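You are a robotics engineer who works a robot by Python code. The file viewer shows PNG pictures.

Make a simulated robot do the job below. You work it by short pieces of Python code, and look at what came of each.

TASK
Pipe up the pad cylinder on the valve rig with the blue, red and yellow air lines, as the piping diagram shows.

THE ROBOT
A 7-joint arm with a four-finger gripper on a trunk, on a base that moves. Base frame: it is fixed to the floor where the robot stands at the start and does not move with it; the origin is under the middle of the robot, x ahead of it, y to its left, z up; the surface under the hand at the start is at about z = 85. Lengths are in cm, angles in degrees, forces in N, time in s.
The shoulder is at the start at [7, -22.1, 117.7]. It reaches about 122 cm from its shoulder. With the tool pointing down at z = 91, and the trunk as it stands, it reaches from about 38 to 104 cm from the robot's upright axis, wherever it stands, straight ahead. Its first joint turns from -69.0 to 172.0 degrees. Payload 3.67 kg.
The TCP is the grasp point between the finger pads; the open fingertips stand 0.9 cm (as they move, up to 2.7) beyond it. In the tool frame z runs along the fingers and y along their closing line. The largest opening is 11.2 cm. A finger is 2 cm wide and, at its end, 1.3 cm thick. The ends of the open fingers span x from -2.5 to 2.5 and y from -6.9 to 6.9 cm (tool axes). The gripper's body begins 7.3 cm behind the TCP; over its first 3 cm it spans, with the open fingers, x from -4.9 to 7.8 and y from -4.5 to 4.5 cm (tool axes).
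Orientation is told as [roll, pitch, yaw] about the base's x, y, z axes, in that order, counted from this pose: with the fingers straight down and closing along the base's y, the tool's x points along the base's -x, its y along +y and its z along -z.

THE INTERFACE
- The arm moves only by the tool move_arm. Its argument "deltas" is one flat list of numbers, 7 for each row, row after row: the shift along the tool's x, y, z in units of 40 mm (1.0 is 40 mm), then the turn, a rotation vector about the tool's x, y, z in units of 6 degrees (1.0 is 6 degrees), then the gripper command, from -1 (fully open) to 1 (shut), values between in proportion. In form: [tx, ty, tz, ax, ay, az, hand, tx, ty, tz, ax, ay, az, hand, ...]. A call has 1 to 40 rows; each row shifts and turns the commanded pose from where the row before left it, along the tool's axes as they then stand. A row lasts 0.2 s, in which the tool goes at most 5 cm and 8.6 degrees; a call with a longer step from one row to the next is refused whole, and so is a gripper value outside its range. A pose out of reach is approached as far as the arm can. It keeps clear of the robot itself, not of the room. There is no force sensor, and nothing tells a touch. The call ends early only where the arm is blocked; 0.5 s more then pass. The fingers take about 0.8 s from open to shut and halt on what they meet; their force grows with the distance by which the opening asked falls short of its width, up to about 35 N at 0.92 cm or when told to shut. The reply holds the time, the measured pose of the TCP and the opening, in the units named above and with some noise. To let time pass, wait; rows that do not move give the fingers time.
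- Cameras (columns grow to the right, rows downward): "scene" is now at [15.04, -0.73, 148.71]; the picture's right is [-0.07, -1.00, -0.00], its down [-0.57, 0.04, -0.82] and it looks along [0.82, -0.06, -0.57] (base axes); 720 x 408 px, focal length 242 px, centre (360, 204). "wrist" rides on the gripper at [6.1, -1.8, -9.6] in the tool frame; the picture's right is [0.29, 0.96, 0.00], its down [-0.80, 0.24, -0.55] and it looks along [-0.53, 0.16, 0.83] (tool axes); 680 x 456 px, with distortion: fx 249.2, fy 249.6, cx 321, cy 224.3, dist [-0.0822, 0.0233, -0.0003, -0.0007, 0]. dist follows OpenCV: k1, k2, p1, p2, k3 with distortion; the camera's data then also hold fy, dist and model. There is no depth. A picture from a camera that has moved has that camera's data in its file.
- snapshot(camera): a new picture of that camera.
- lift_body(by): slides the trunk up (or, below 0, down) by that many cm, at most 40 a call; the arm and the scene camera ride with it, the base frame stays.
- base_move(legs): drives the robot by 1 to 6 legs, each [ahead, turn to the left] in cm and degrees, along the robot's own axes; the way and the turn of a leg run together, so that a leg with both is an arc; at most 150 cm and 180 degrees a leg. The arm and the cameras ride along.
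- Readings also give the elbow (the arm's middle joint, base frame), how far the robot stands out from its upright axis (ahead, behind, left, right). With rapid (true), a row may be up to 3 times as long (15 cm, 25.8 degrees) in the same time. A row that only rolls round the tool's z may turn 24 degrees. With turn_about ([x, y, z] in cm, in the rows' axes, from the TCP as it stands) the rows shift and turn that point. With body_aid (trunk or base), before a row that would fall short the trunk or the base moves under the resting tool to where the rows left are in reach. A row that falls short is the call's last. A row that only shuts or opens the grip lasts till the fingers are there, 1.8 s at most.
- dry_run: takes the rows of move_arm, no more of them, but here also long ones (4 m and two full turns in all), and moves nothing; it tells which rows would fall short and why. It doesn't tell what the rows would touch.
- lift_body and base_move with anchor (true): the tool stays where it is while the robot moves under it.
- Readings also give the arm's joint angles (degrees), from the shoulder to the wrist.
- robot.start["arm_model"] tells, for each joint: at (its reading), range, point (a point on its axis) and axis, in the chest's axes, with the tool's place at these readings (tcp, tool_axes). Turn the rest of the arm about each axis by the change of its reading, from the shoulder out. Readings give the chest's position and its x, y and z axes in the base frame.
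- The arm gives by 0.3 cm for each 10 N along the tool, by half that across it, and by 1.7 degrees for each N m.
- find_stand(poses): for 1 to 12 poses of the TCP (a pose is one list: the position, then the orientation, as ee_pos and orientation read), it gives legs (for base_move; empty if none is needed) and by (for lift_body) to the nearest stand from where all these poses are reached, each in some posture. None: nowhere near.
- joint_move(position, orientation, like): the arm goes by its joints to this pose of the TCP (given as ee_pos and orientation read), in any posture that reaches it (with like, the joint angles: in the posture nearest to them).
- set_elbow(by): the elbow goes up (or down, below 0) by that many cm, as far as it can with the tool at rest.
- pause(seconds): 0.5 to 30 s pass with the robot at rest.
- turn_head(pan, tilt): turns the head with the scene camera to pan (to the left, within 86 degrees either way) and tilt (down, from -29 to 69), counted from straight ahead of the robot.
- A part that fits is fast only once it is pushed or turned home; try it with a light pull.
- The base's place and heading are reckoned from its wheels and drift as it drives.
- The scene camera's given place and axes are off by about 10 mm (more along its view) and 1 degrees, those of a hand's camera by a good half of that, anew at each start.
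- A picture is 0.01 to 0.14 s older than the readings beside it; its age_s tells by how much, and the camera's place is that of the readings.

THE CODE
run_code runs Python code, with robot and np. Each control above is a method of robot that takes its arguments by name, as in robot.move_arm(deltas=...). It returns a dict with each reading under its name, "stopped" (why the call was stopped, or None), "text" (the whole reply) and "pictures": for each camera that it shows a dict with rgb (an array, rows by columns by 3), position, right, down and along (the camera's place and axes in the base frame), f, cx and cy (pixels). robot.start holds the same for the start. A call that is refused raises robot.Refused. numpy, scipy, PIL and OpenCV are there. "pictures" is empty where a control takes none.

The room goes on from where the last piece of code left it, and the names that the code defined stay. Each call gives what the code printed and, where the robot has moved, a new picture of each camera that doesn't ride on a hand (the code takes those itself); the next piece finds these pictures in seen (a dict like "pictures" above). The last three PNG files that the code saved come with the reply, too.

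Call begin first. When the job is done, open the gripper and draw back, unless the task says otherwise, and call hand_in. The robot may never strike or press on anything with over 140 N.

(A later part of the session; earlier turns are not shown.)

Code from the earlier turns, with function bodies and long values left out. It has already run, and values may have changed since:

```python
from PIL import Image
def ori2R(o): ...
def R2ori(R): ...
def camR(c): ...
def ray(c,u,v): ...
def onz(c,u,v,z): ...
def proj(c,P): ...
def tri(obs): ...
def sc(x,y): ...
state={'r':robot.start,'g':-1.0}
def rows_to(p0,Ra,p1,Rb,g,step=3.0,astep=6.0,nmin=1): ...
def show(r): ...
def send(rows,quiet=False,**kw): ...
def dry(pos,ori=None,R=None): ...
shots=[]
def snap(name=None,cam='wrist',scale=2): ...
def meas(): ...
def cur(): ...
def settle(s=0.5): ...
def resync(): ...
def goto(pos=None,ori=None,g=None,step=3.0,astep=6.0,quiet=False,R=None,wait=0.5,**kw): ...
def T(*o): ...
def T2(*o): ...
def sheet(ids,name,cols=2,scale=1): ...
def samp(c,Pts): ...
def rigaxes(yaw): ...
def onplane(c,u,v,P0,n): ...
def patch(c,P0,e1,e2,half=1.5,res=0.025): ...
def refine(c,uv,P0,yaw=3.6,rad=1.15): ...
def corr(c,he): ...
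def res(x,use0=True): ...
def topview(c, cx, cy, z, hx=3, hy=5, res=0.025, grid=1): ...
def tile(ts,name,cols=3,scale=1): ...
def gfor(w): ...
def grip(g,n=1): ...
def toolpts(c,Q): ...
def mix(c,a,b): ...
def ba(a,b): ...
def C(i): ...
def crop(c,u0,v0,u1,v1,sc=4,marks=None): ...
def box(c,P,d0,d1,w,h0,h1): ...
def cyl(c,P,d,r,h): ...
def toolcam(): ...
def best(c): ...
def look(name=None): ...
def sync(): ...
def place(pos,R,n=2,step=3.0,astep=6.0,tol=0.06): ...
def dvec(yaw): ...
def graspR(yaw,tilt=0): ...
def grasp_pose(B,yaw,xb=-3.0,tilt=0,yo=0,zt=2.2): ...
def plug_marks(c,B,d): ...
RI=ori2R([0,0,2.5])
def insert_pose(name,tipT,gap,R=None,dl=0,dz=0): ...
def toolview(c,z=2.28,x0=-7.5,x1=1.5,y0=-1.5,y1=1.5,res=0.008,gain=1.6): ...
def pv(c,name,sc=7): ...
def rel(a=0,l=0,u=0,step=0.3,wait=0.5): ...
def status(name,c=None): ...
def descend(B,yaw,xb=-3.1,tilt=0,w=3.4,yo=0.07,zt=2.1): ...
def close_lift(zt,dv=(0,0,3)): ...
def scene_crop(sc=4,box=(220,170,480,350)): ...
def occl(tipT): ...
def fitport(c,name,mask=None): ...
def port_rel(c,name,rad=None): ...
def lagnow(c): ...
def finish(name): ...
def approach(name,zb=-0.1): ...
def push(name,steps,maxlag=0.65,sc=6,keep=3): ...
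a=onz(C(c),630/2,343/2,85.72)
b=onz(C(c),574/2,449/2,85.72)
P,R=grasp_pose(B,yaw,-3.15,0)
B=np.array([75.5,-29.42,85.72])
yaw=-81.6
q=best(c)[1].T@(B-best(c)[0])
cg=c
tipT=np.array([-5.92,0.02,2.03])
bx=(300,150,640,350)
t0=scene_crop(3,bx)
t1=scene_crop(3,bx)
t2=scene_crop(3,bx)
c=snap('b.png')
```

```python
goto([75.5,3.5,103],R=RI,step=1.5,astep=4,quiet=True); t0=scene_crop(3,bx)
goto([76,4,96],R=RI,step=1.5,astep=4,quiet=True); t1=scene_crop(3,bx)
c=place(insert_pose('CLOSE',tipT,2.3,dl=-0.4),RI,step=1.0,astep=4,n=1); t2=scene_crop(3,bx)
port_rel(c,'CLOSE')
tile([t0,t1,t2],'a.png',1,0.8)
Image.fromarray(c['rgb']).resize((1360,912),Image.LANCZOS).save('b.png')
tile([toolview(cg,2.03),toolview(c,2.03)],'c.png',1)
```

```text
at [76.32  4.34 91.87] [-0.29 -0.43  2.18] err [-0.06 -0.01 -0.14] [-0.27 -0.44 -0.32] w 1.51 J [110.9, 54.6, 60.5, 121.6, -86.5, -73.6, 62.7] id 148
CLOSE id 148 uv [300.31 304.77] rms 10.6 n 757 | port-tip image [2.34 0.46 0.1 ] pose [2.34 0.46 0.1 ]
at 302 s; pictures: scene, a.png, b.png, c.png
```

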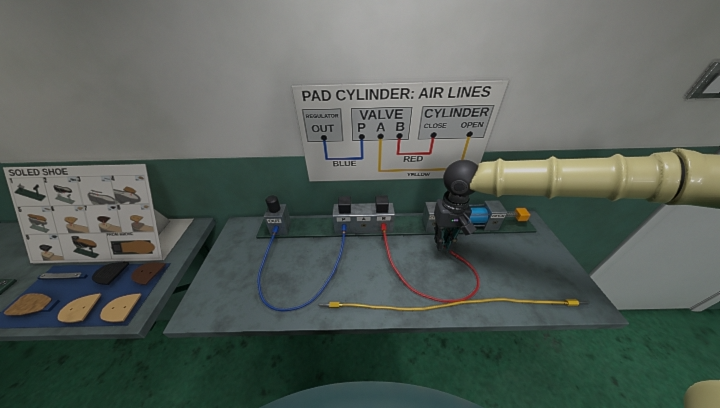

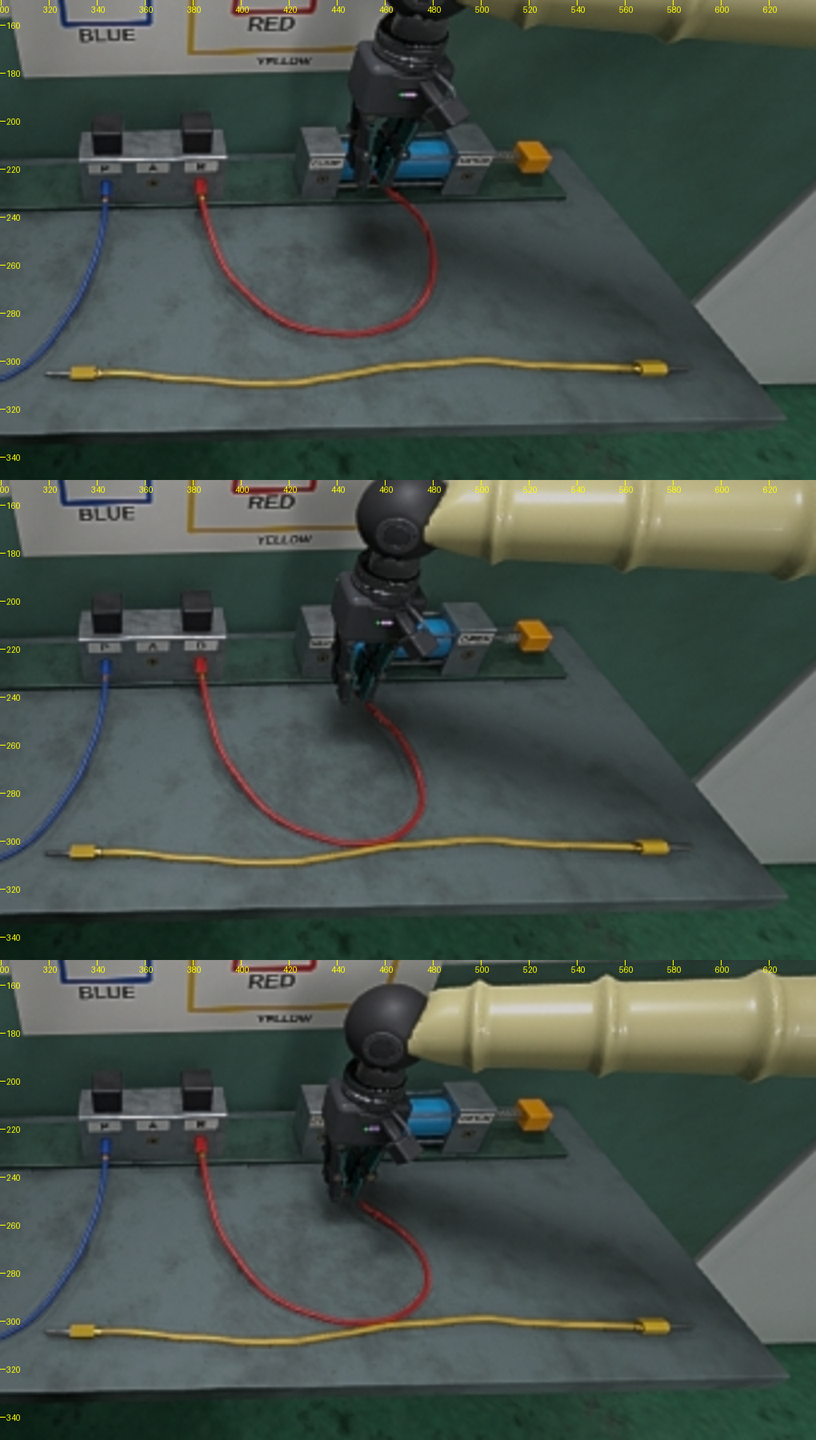

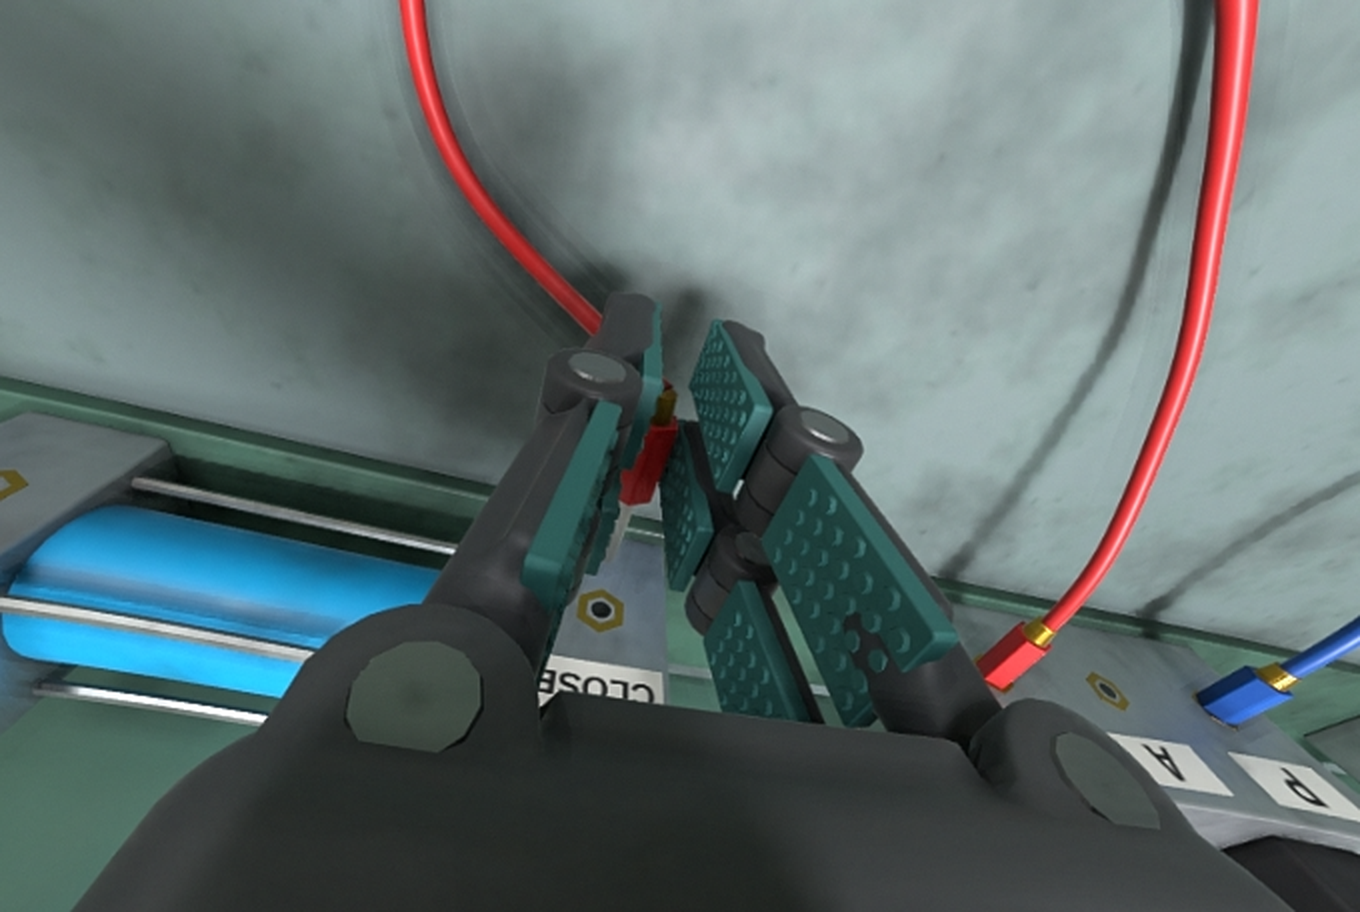

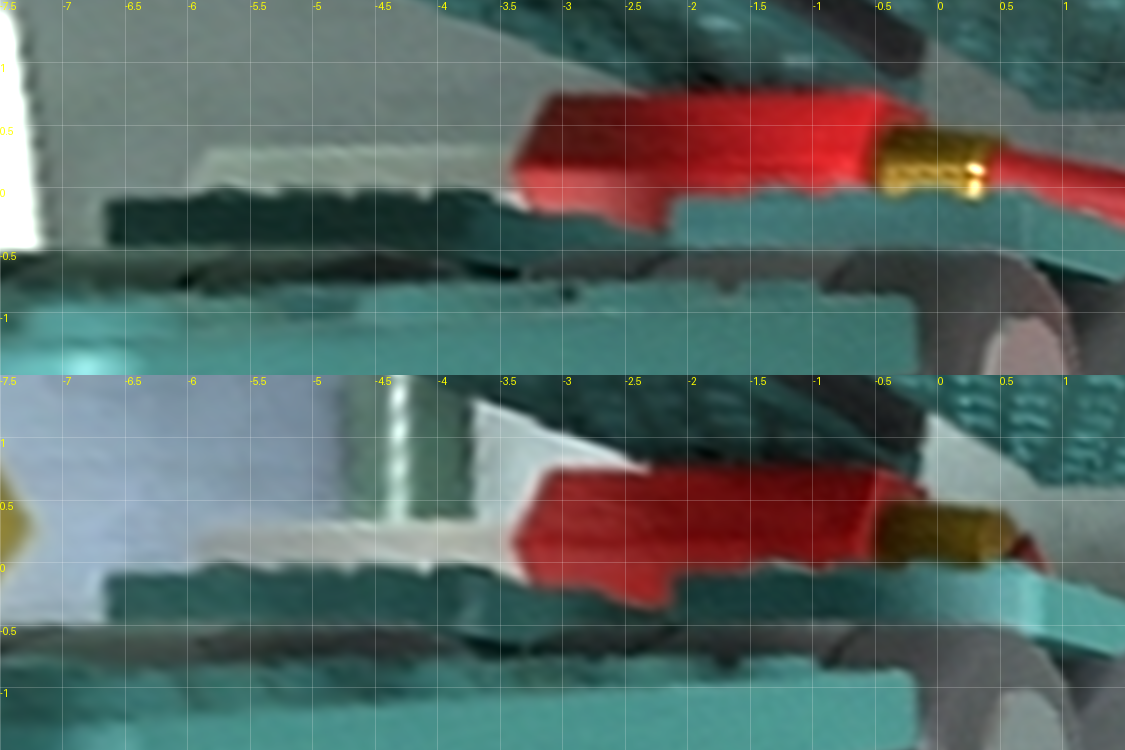

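```python
goto(cur()[0],R=RI,quiet=True)
def start_in(name):
    d,d0=approach(name)
    if abs(d[1])<0.2 and abs(d[2]+0.1)<0.2:
        rel(0,0.7*d[1],0.4*(d[2]+0.1)+0.3*(d0[2]+0.03))
        state['lag0']=None
        push(name,[0.4,0.4,0.4],0.35)
    else: print('not aligned')
start_in('CLOSE')
```

```text
CLOSE id 150 uv [298.13 305.09] rms 10.4 n 693 | port-tip image [2.39 0.33 0.1 ] pose [2.39 0.23 0.13]
CLOSE id 151 uv [296.2  293.24] rms 11.1 n 408 | port-tip image [ 1.44 -0.04 -0.1 ] pose [ 1.44 -0.11 -0.16]
CLOSE id 152 uv [298.09 289.08] rms 11.9 n 411 | port-tip image [ 0.89 -0.03 -0.01] pose [ 0.89 -0.03 -0.01]
CLOSE id 153 uv [300.77 282.88] rms 8.8 n 334 | port-tip image [ 0.41  0.03 -0.16] pose [ 0.41  0.03 -0.16]
id 155 port-tip [-0.12 -0.14  0.02] meas-cmd [ 0.06  0.22 -0.  ] rot [0.1  0.06 0.22] w 1.48
CLOSE id 155 uv [300.66 279.34] rms 6.3 n 247 | port-tip image [-0.12 -0.09  0.04] pose [-0.12 -0.14  0.02]
    depth 0.12 lag -0.14
id 156 port-tip [-0.43 -0.03 -0.11] meas-cmd [-0.03  0.13  0.11] rot [ 0.15 -0.14  0.06] w 1.48
CLOSE id 156 uv [302.77 274.49] rms 6.9 n 234 | port-tip image [-0.43 -0.03 -0.11] pose [-0.43 -0.03 -0.11]
    depth 0.43 lag -0.05
id 157 port-tip [-0.81  0.04 -0.09] meas-cmd [-0.05  0.04  0.11] rot [0.21 0.07 0.24] w 1.48
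CLOSE id 157 uv [305.43 269.92] rms 5.5 n 251 | port-tip image [-0.81  0.04 -0.18] pose [-0.81  0.04 -0.09]
    depth 0.81 lag -0.03
at 312 s; pictures: scene, b.png, a.png
```

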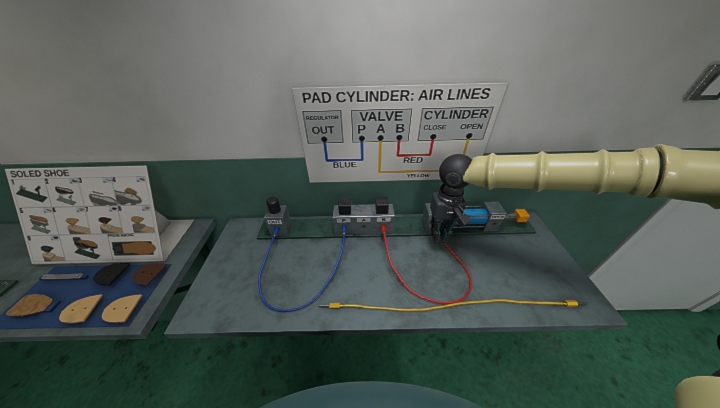

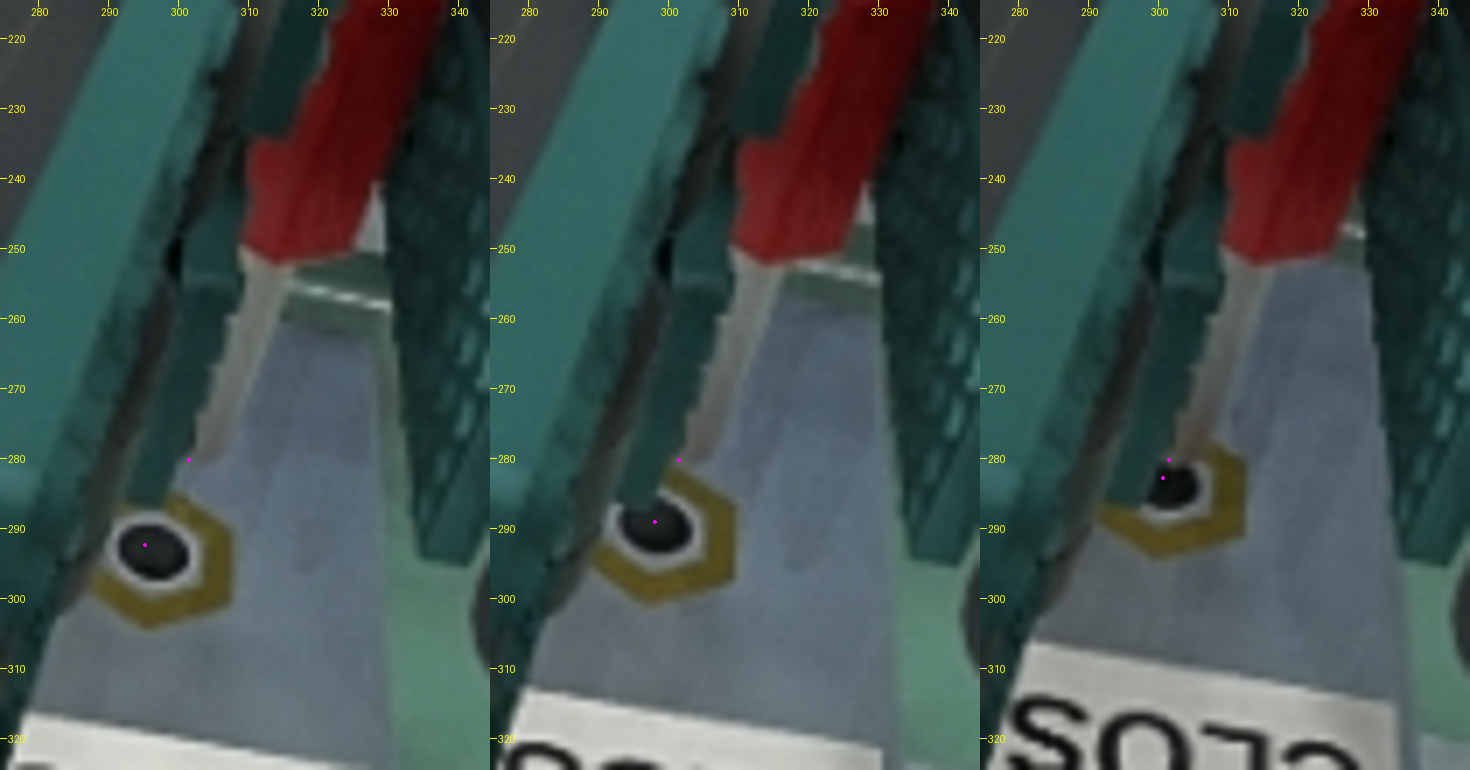

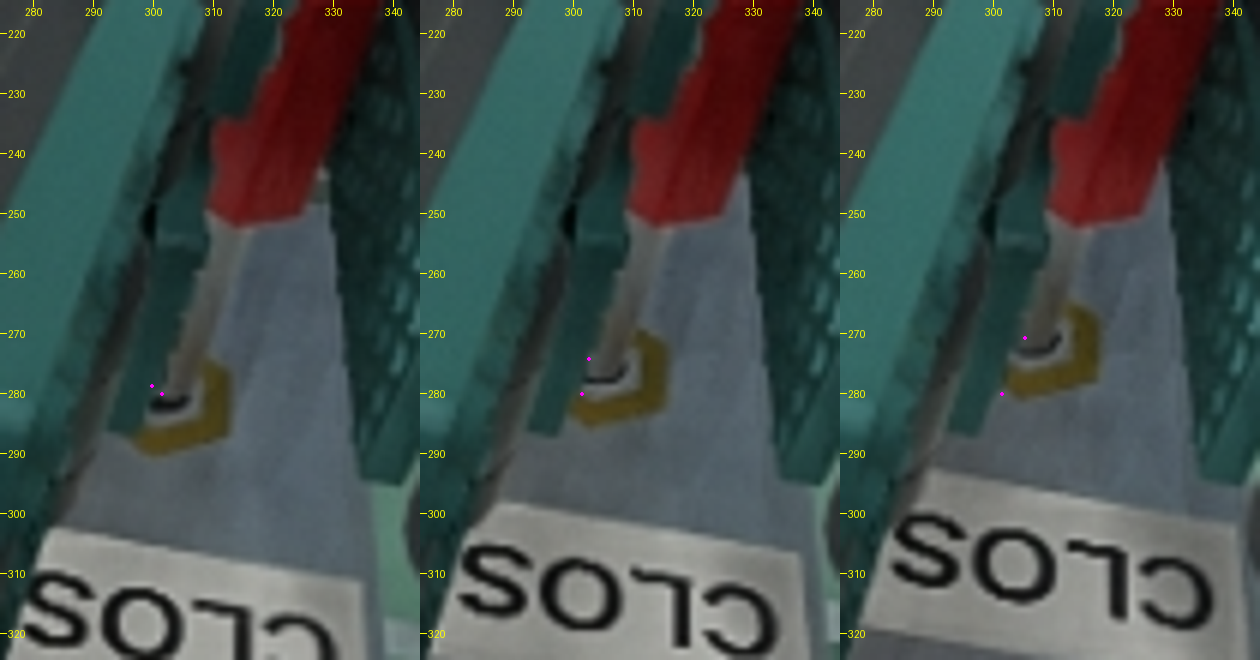

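```python
state['lag0']=-0.02
push('CLOSE',[0.5,0.5,0.5,0.4,0.3,0.25,0.15,0.15,0.15],0.6)
```

```text
id 158 port-tip [-1.14 -0.01 -0.12] meas-cmd [-0.22  0.11  0.13] rot [ 0.16 -0.11  0.05] w 1.48
    depth 1.14 lag 0.20
id 159 port-tip [-1.75 -0.07 -0.1 ] meas-cmd [-0.11  0.15  0.11] rot [ 0.18 -0.03  0.21] w 1.48
    depth 1.75 lag 0.09
id 160 port-tip [-1.97 -0.06 -0.09] meas-cmd [-0.38  0.18  0.13] rot [-0.    0.26 -0.1 ] w 1.48
    depth 1.97 lag 0.36
id 161 port-tip [-2.47  0.01 -0.16] meas-cmd [-0.28  0.1   0.2 ] rot [ 0.11  0.22 -0.01] w 1.48
    depth 2.47 lag 0.26
id 162 port-tip [-2.84 -0.02 -0.13] meas-cmd [-0.21  0.13  0.18] rot [-0.03  0.29 -0.03] w 1.48
    depth 2.84 lag 0.19
id 163 port-tip [-2.97 -0.03 -0.03] meas-cmd [-0.32  0.13  0.1 ] rot [0.1  0.49 0.02] w 1.48
    depth 2.97 lag 0.30
id 164 port-tip [-2.98 -0.01 -0.04] meas-cmd [-0.46  0.11  0.12] rot [0.16 0.62 0.13] w 1.48
    depth 2.98 lag 0.44
id 165 port-tip [-2.94  0.01 -0.02] meas-cmd [-0.64  0.1   0.13] rot [-0.18  0.9   0.14] w 1.48
    depth 2.94 lag 0.62
at 323 s; pictures: scene, a.png
```

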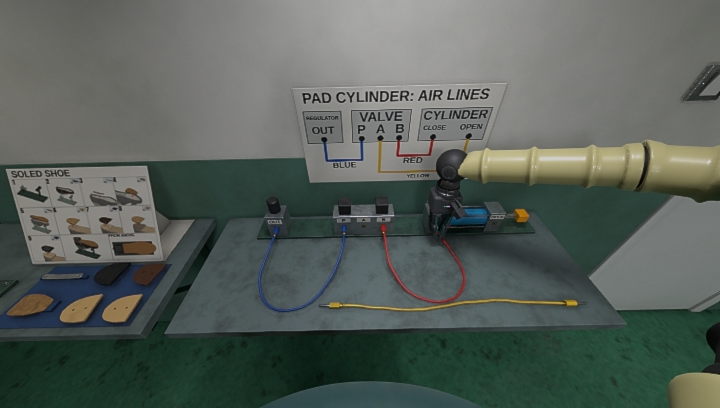

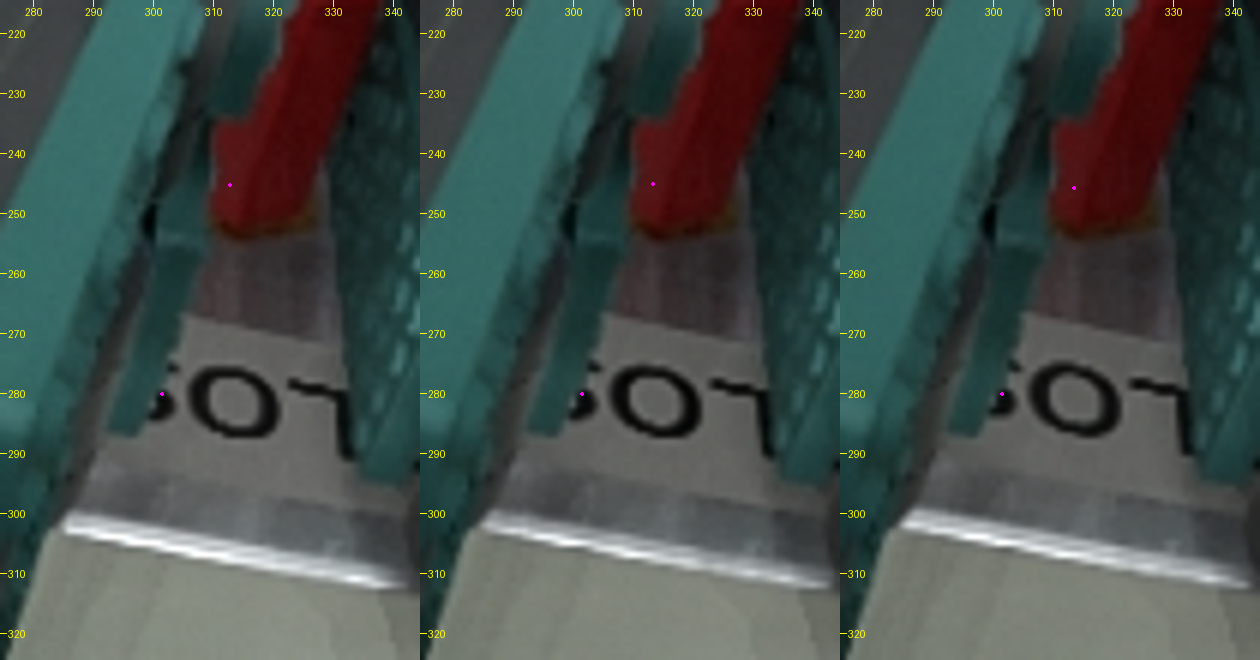

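```python
finish('CLOSE')
goto([68,10,104],R=graspR(0),g=gfor(6)); c=snap('b.png')
B=np.array([58.1,37.3,85.72]); yaw=91
P,R=grasp_pose(B,yaw,-3.15,0)
print(dry(P+[0,0,12],R=R))
goto(P+[0,0,12],R=R); sync()
c=place(P+[0,0,5],R,n=1)
tile([topview(C(c),B[0],B[1],85.72,4,6,0.012)],'c.png',1)
```

```text
id 166 port-tip [-2.94  0.01 -0.02] meas-cmd [-0.64  0.1   0.13] rot [-0.18  0.9   0.14] w 1.48
id 167 port-tip [-2.94  0.01 -0.13] meas-cmd [0.21 0.07 0.13] rot [ 0.23 -0.11  0.24] w 1.48
   pull lag -0.2272612519784692
id 168 port-tip [-2.96  0.02 -0.09] meas-cmd [-0.51  0.09  0.17] rot [-0.07  0.62  0.01] w 1.48
   push lag 0.49048279857127863
grip 0.375 -> 3.42
t 335.0 pos [68.26, 10.16, 104.01] ori [0.0, 0.3, 0.0] w 6.02 J [120.0, 53.0, 67.4, 130.7, -74.9, -80.4, 74.2] stop None
   err [0.26 0.16 0.01] [0.  0.3 0. ]
every row is in reach
t 339.8 pos [58.2, 34.17, 100.17] ori [0.4, 0.2, 91.3] w 6.02 J [109.6, 22.9, 78.4, 130.9, -78.0, -75.6, 14.9] stop None
   err [0.05 0.02 0.25] [-0.21  0.4   0.3 ]
at [58.06 34.19 92.96] [ 0.02 -0.34 90.71] err [-0.09  0.04  0.04] [ 0.34  0.02 -0.29] w 6.02 J [105.2, 21.5, 72.8, 131.7, -86.9, -71.8, 18.3] id 172
at 342 s; pictures: scene, a.png, b.png, c.png
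```

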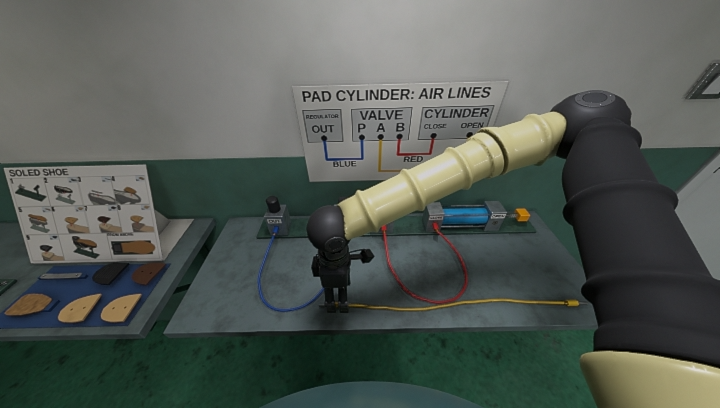

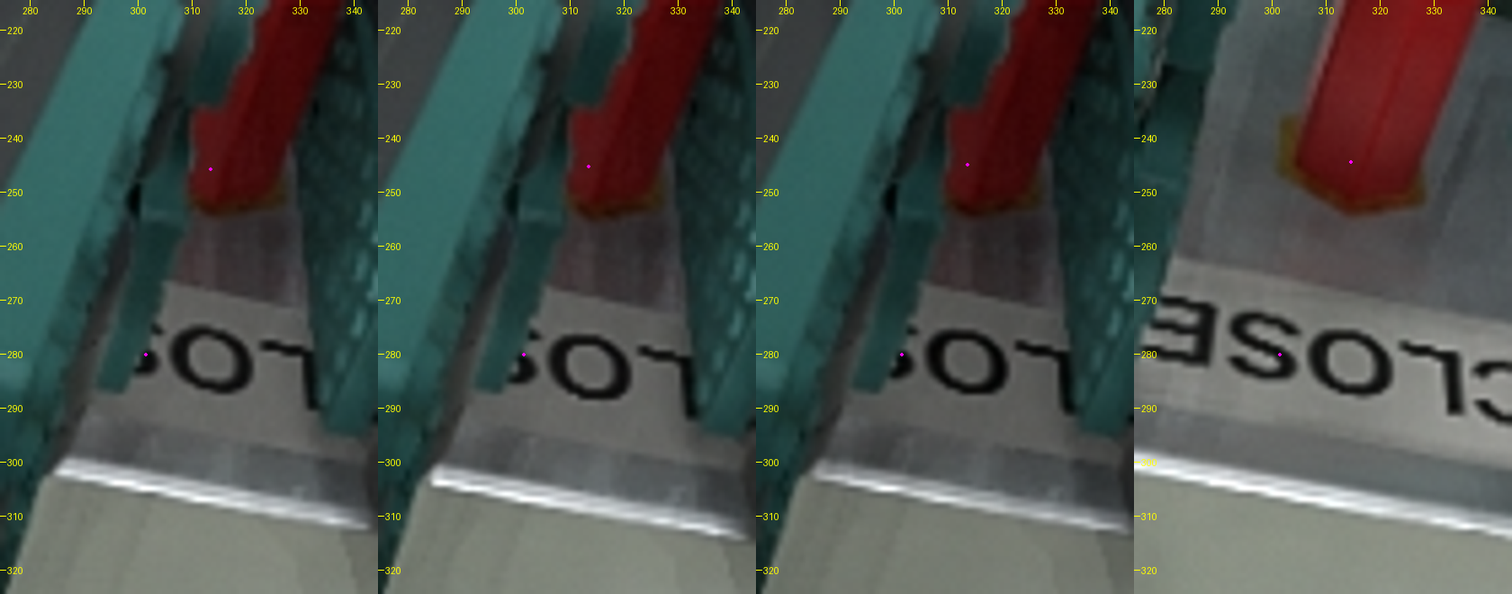

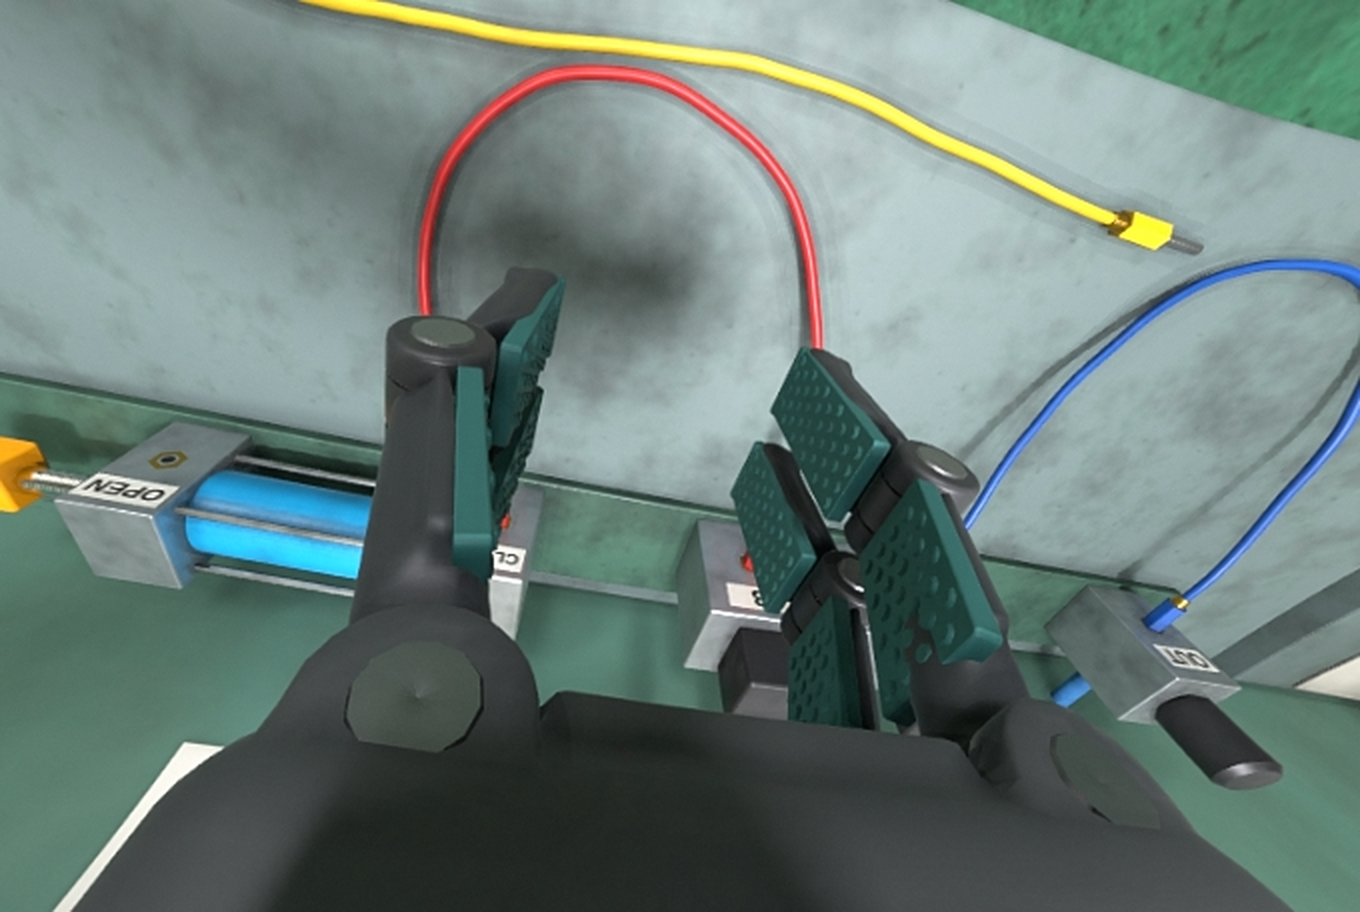

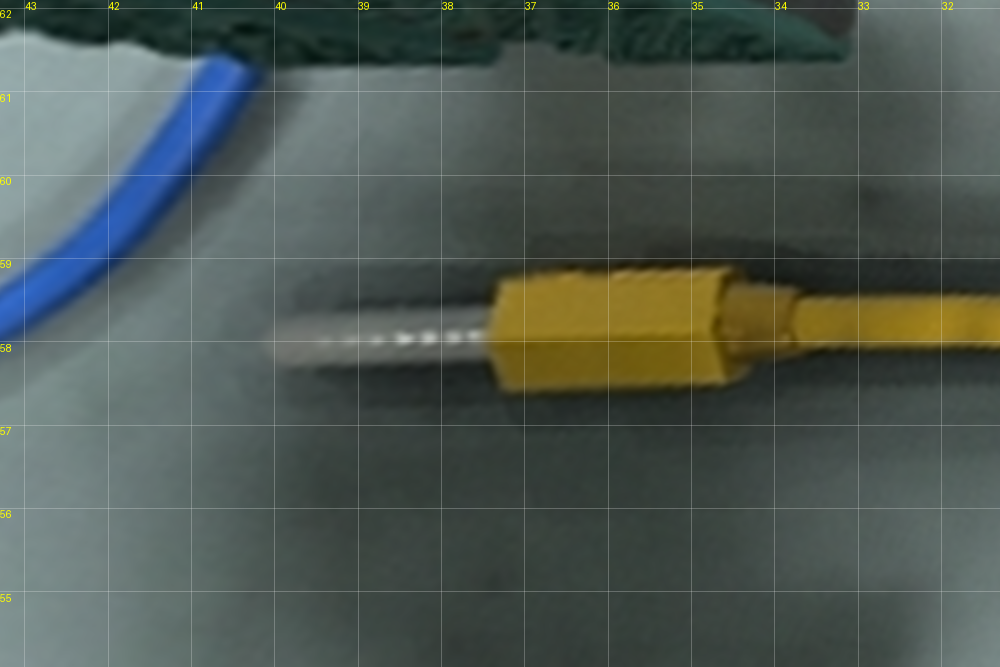

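```python
B=np.array([58.1,37.28,85.72]); yaw=92.4
c=descend(B,yaw,xb=-3.15,w=3.4)
q=best(c)[1].T@(B-best(c)[0]); print('plug in tool',q)
c=close_lift(q[2],(0,-0.3,3)); cg=c
```

```text
grip 0.3928571428571428 -> 3.45
at [58.35 34.17 89.75] [-0.23  0.2  92.63] err [ 0.05  0.03 -0.07] [-0.19 -0.24  0.24] w 3.45 J [103.3, 20.5, 70.2, 131.0, -90.4, -70.8, 17.3] id 173
at [58.32 34.22 87.73] [-0.24  0.19 92.57] err [ 0.02  0.09 -0.09] [-0.18 -0.25  0.18] w 3.45 J [101.5, 20.0, 68.8, 130.5, -93.0, -70.2, 17.9] id 174
plug in tool [-3.07  0.09  2.  ]
grip 0.7857142857142857 -> 1.53
grip 1.0 -> 1.53
z at grasp 87.73205866926361 87.75199937098759
w 1.53
at 350 s; pictures: scene, a.png
```

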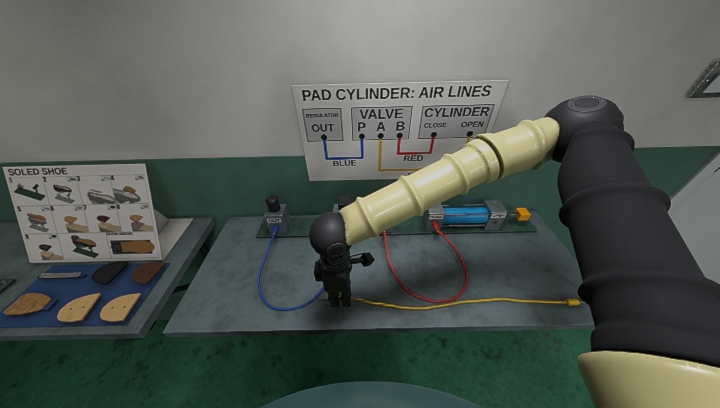

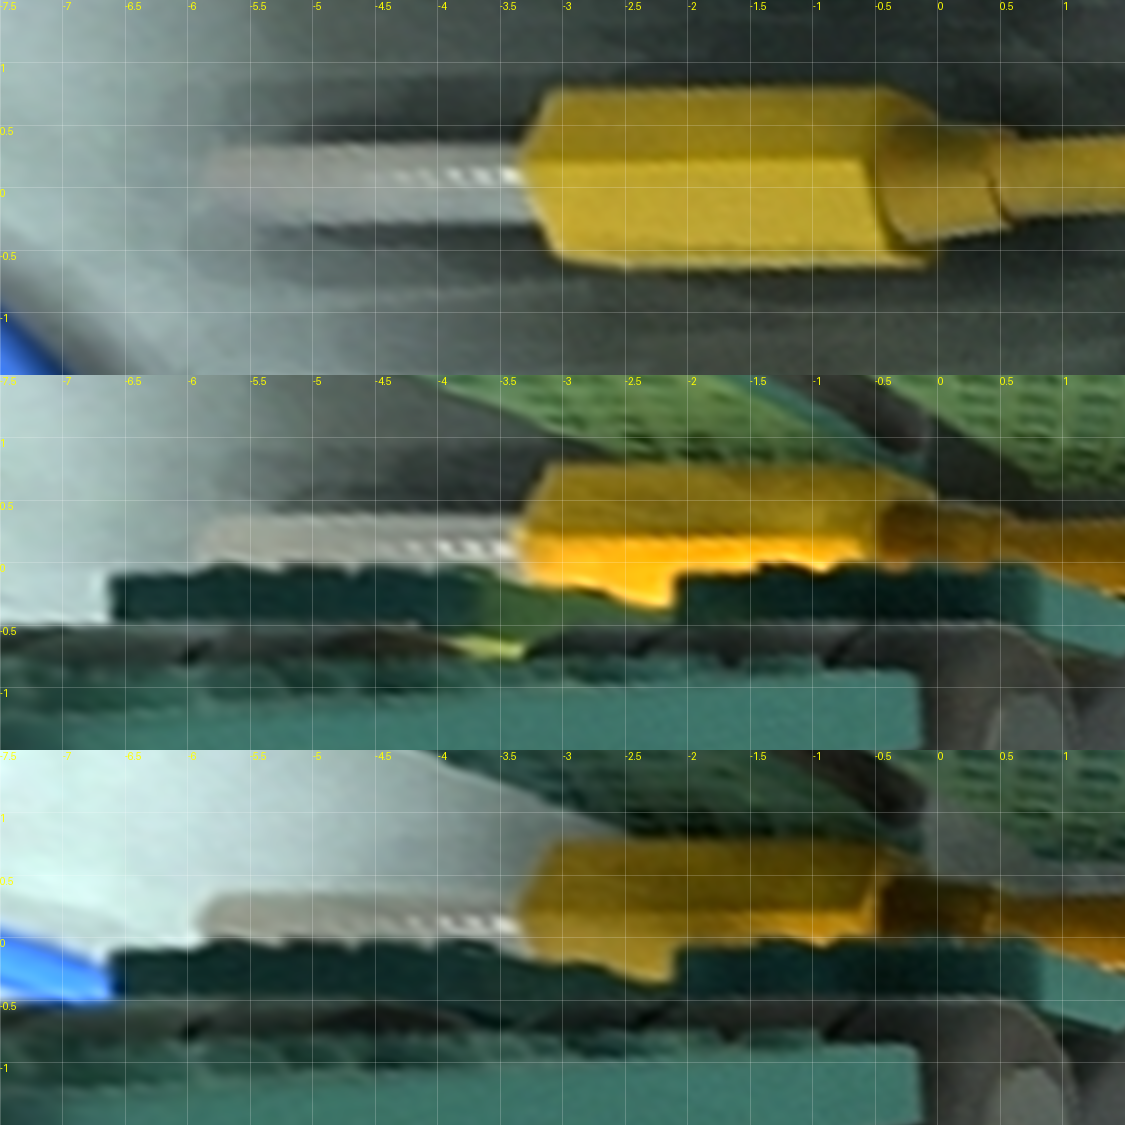

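```python
tipT=np.array([-5.88,0.07,2.02])
goto([60,31,112],R=graspR(90),step=2,astep=4,quiet=True); t0=scene_crop(3,bx)
goto([76,29,113],R=graspR(65),step=2,astep=4,quiet=True); t1=scene_crop(3,bx)
goto([77,28.5,103],R=graspR(45),step=1.5,astep=4,quiet=True); t2=scene_crop(3,bx)
tile([t0,t1,t2],'a.png',1,0.8)
c=snap('b.png')
```

```text
at 359 s; pictures: scene, a.png, b.png
```

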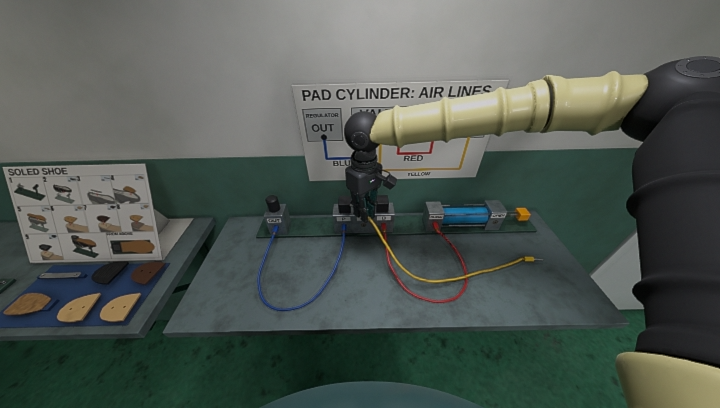

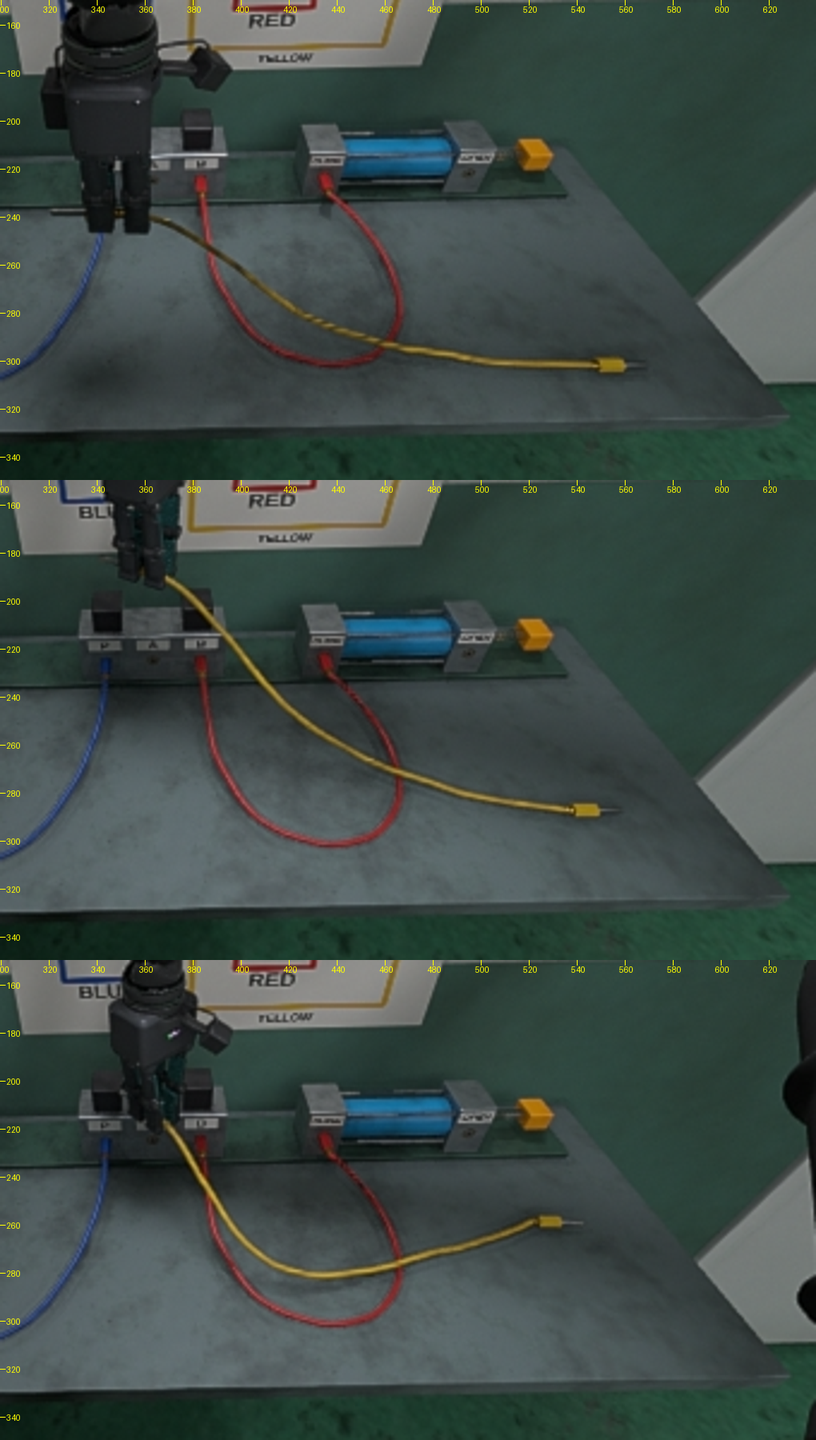

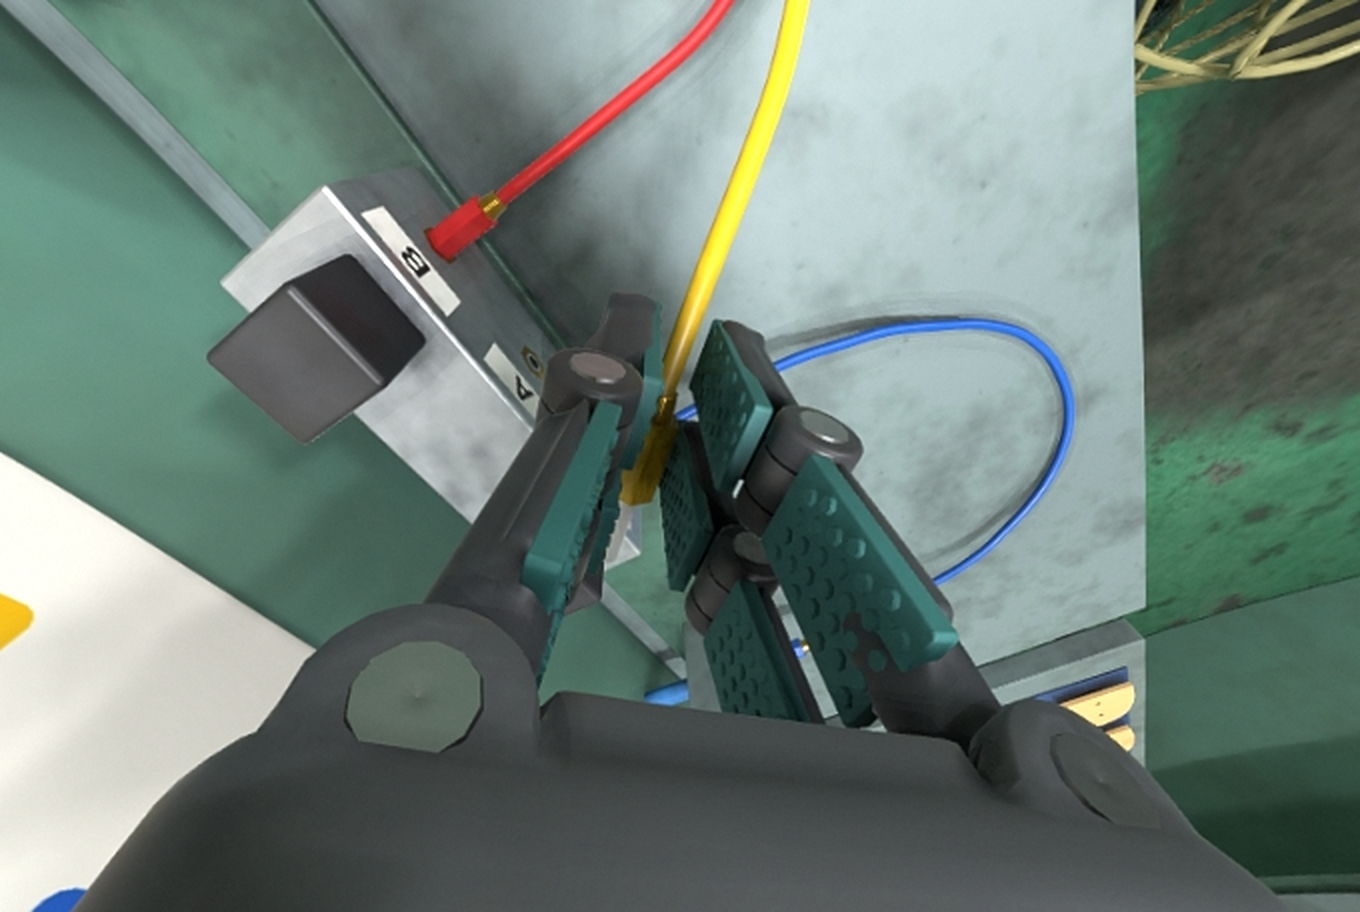

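```python
goto([75,28.2,100],R=graspR(10),step=1.5,astep=4,quiet=True); t0=scene_crop(3,bx)
c=place(insert_pose('A',tipT,2.3,dl=-0.4),RI,step=1.0,astep=4,n=1); t1=scene_crop(3,bx)
port_rel(c,'A')
tile([t0,t1],'a.png',1,0.8)
Image.fromarray(c['rgb']).resize((1360,912),Image.LANCZOS).save('b.png')
tile([toolview(cg,2.02),toolview(c,2.02)],'c.png',1)
```

```text
at [75.36 27.51 91.83] [0.33 0.31 2.34] err [-0.04 -0.29 -0.17] [ 0.32  0.32 -0.16] w 1.5 J [110.2, 28.1, 63.0, 115.8, -80.2, -67.0, 80.6] id 183
A id 183 uv [303.3  306.03] rms 5.4 n 831 | port-tip image [2.36 0.63 0.14] pose [2.36 0.7  0.2 ]
at 365 s; pictures: scene, a.png, b.png, c.png
```

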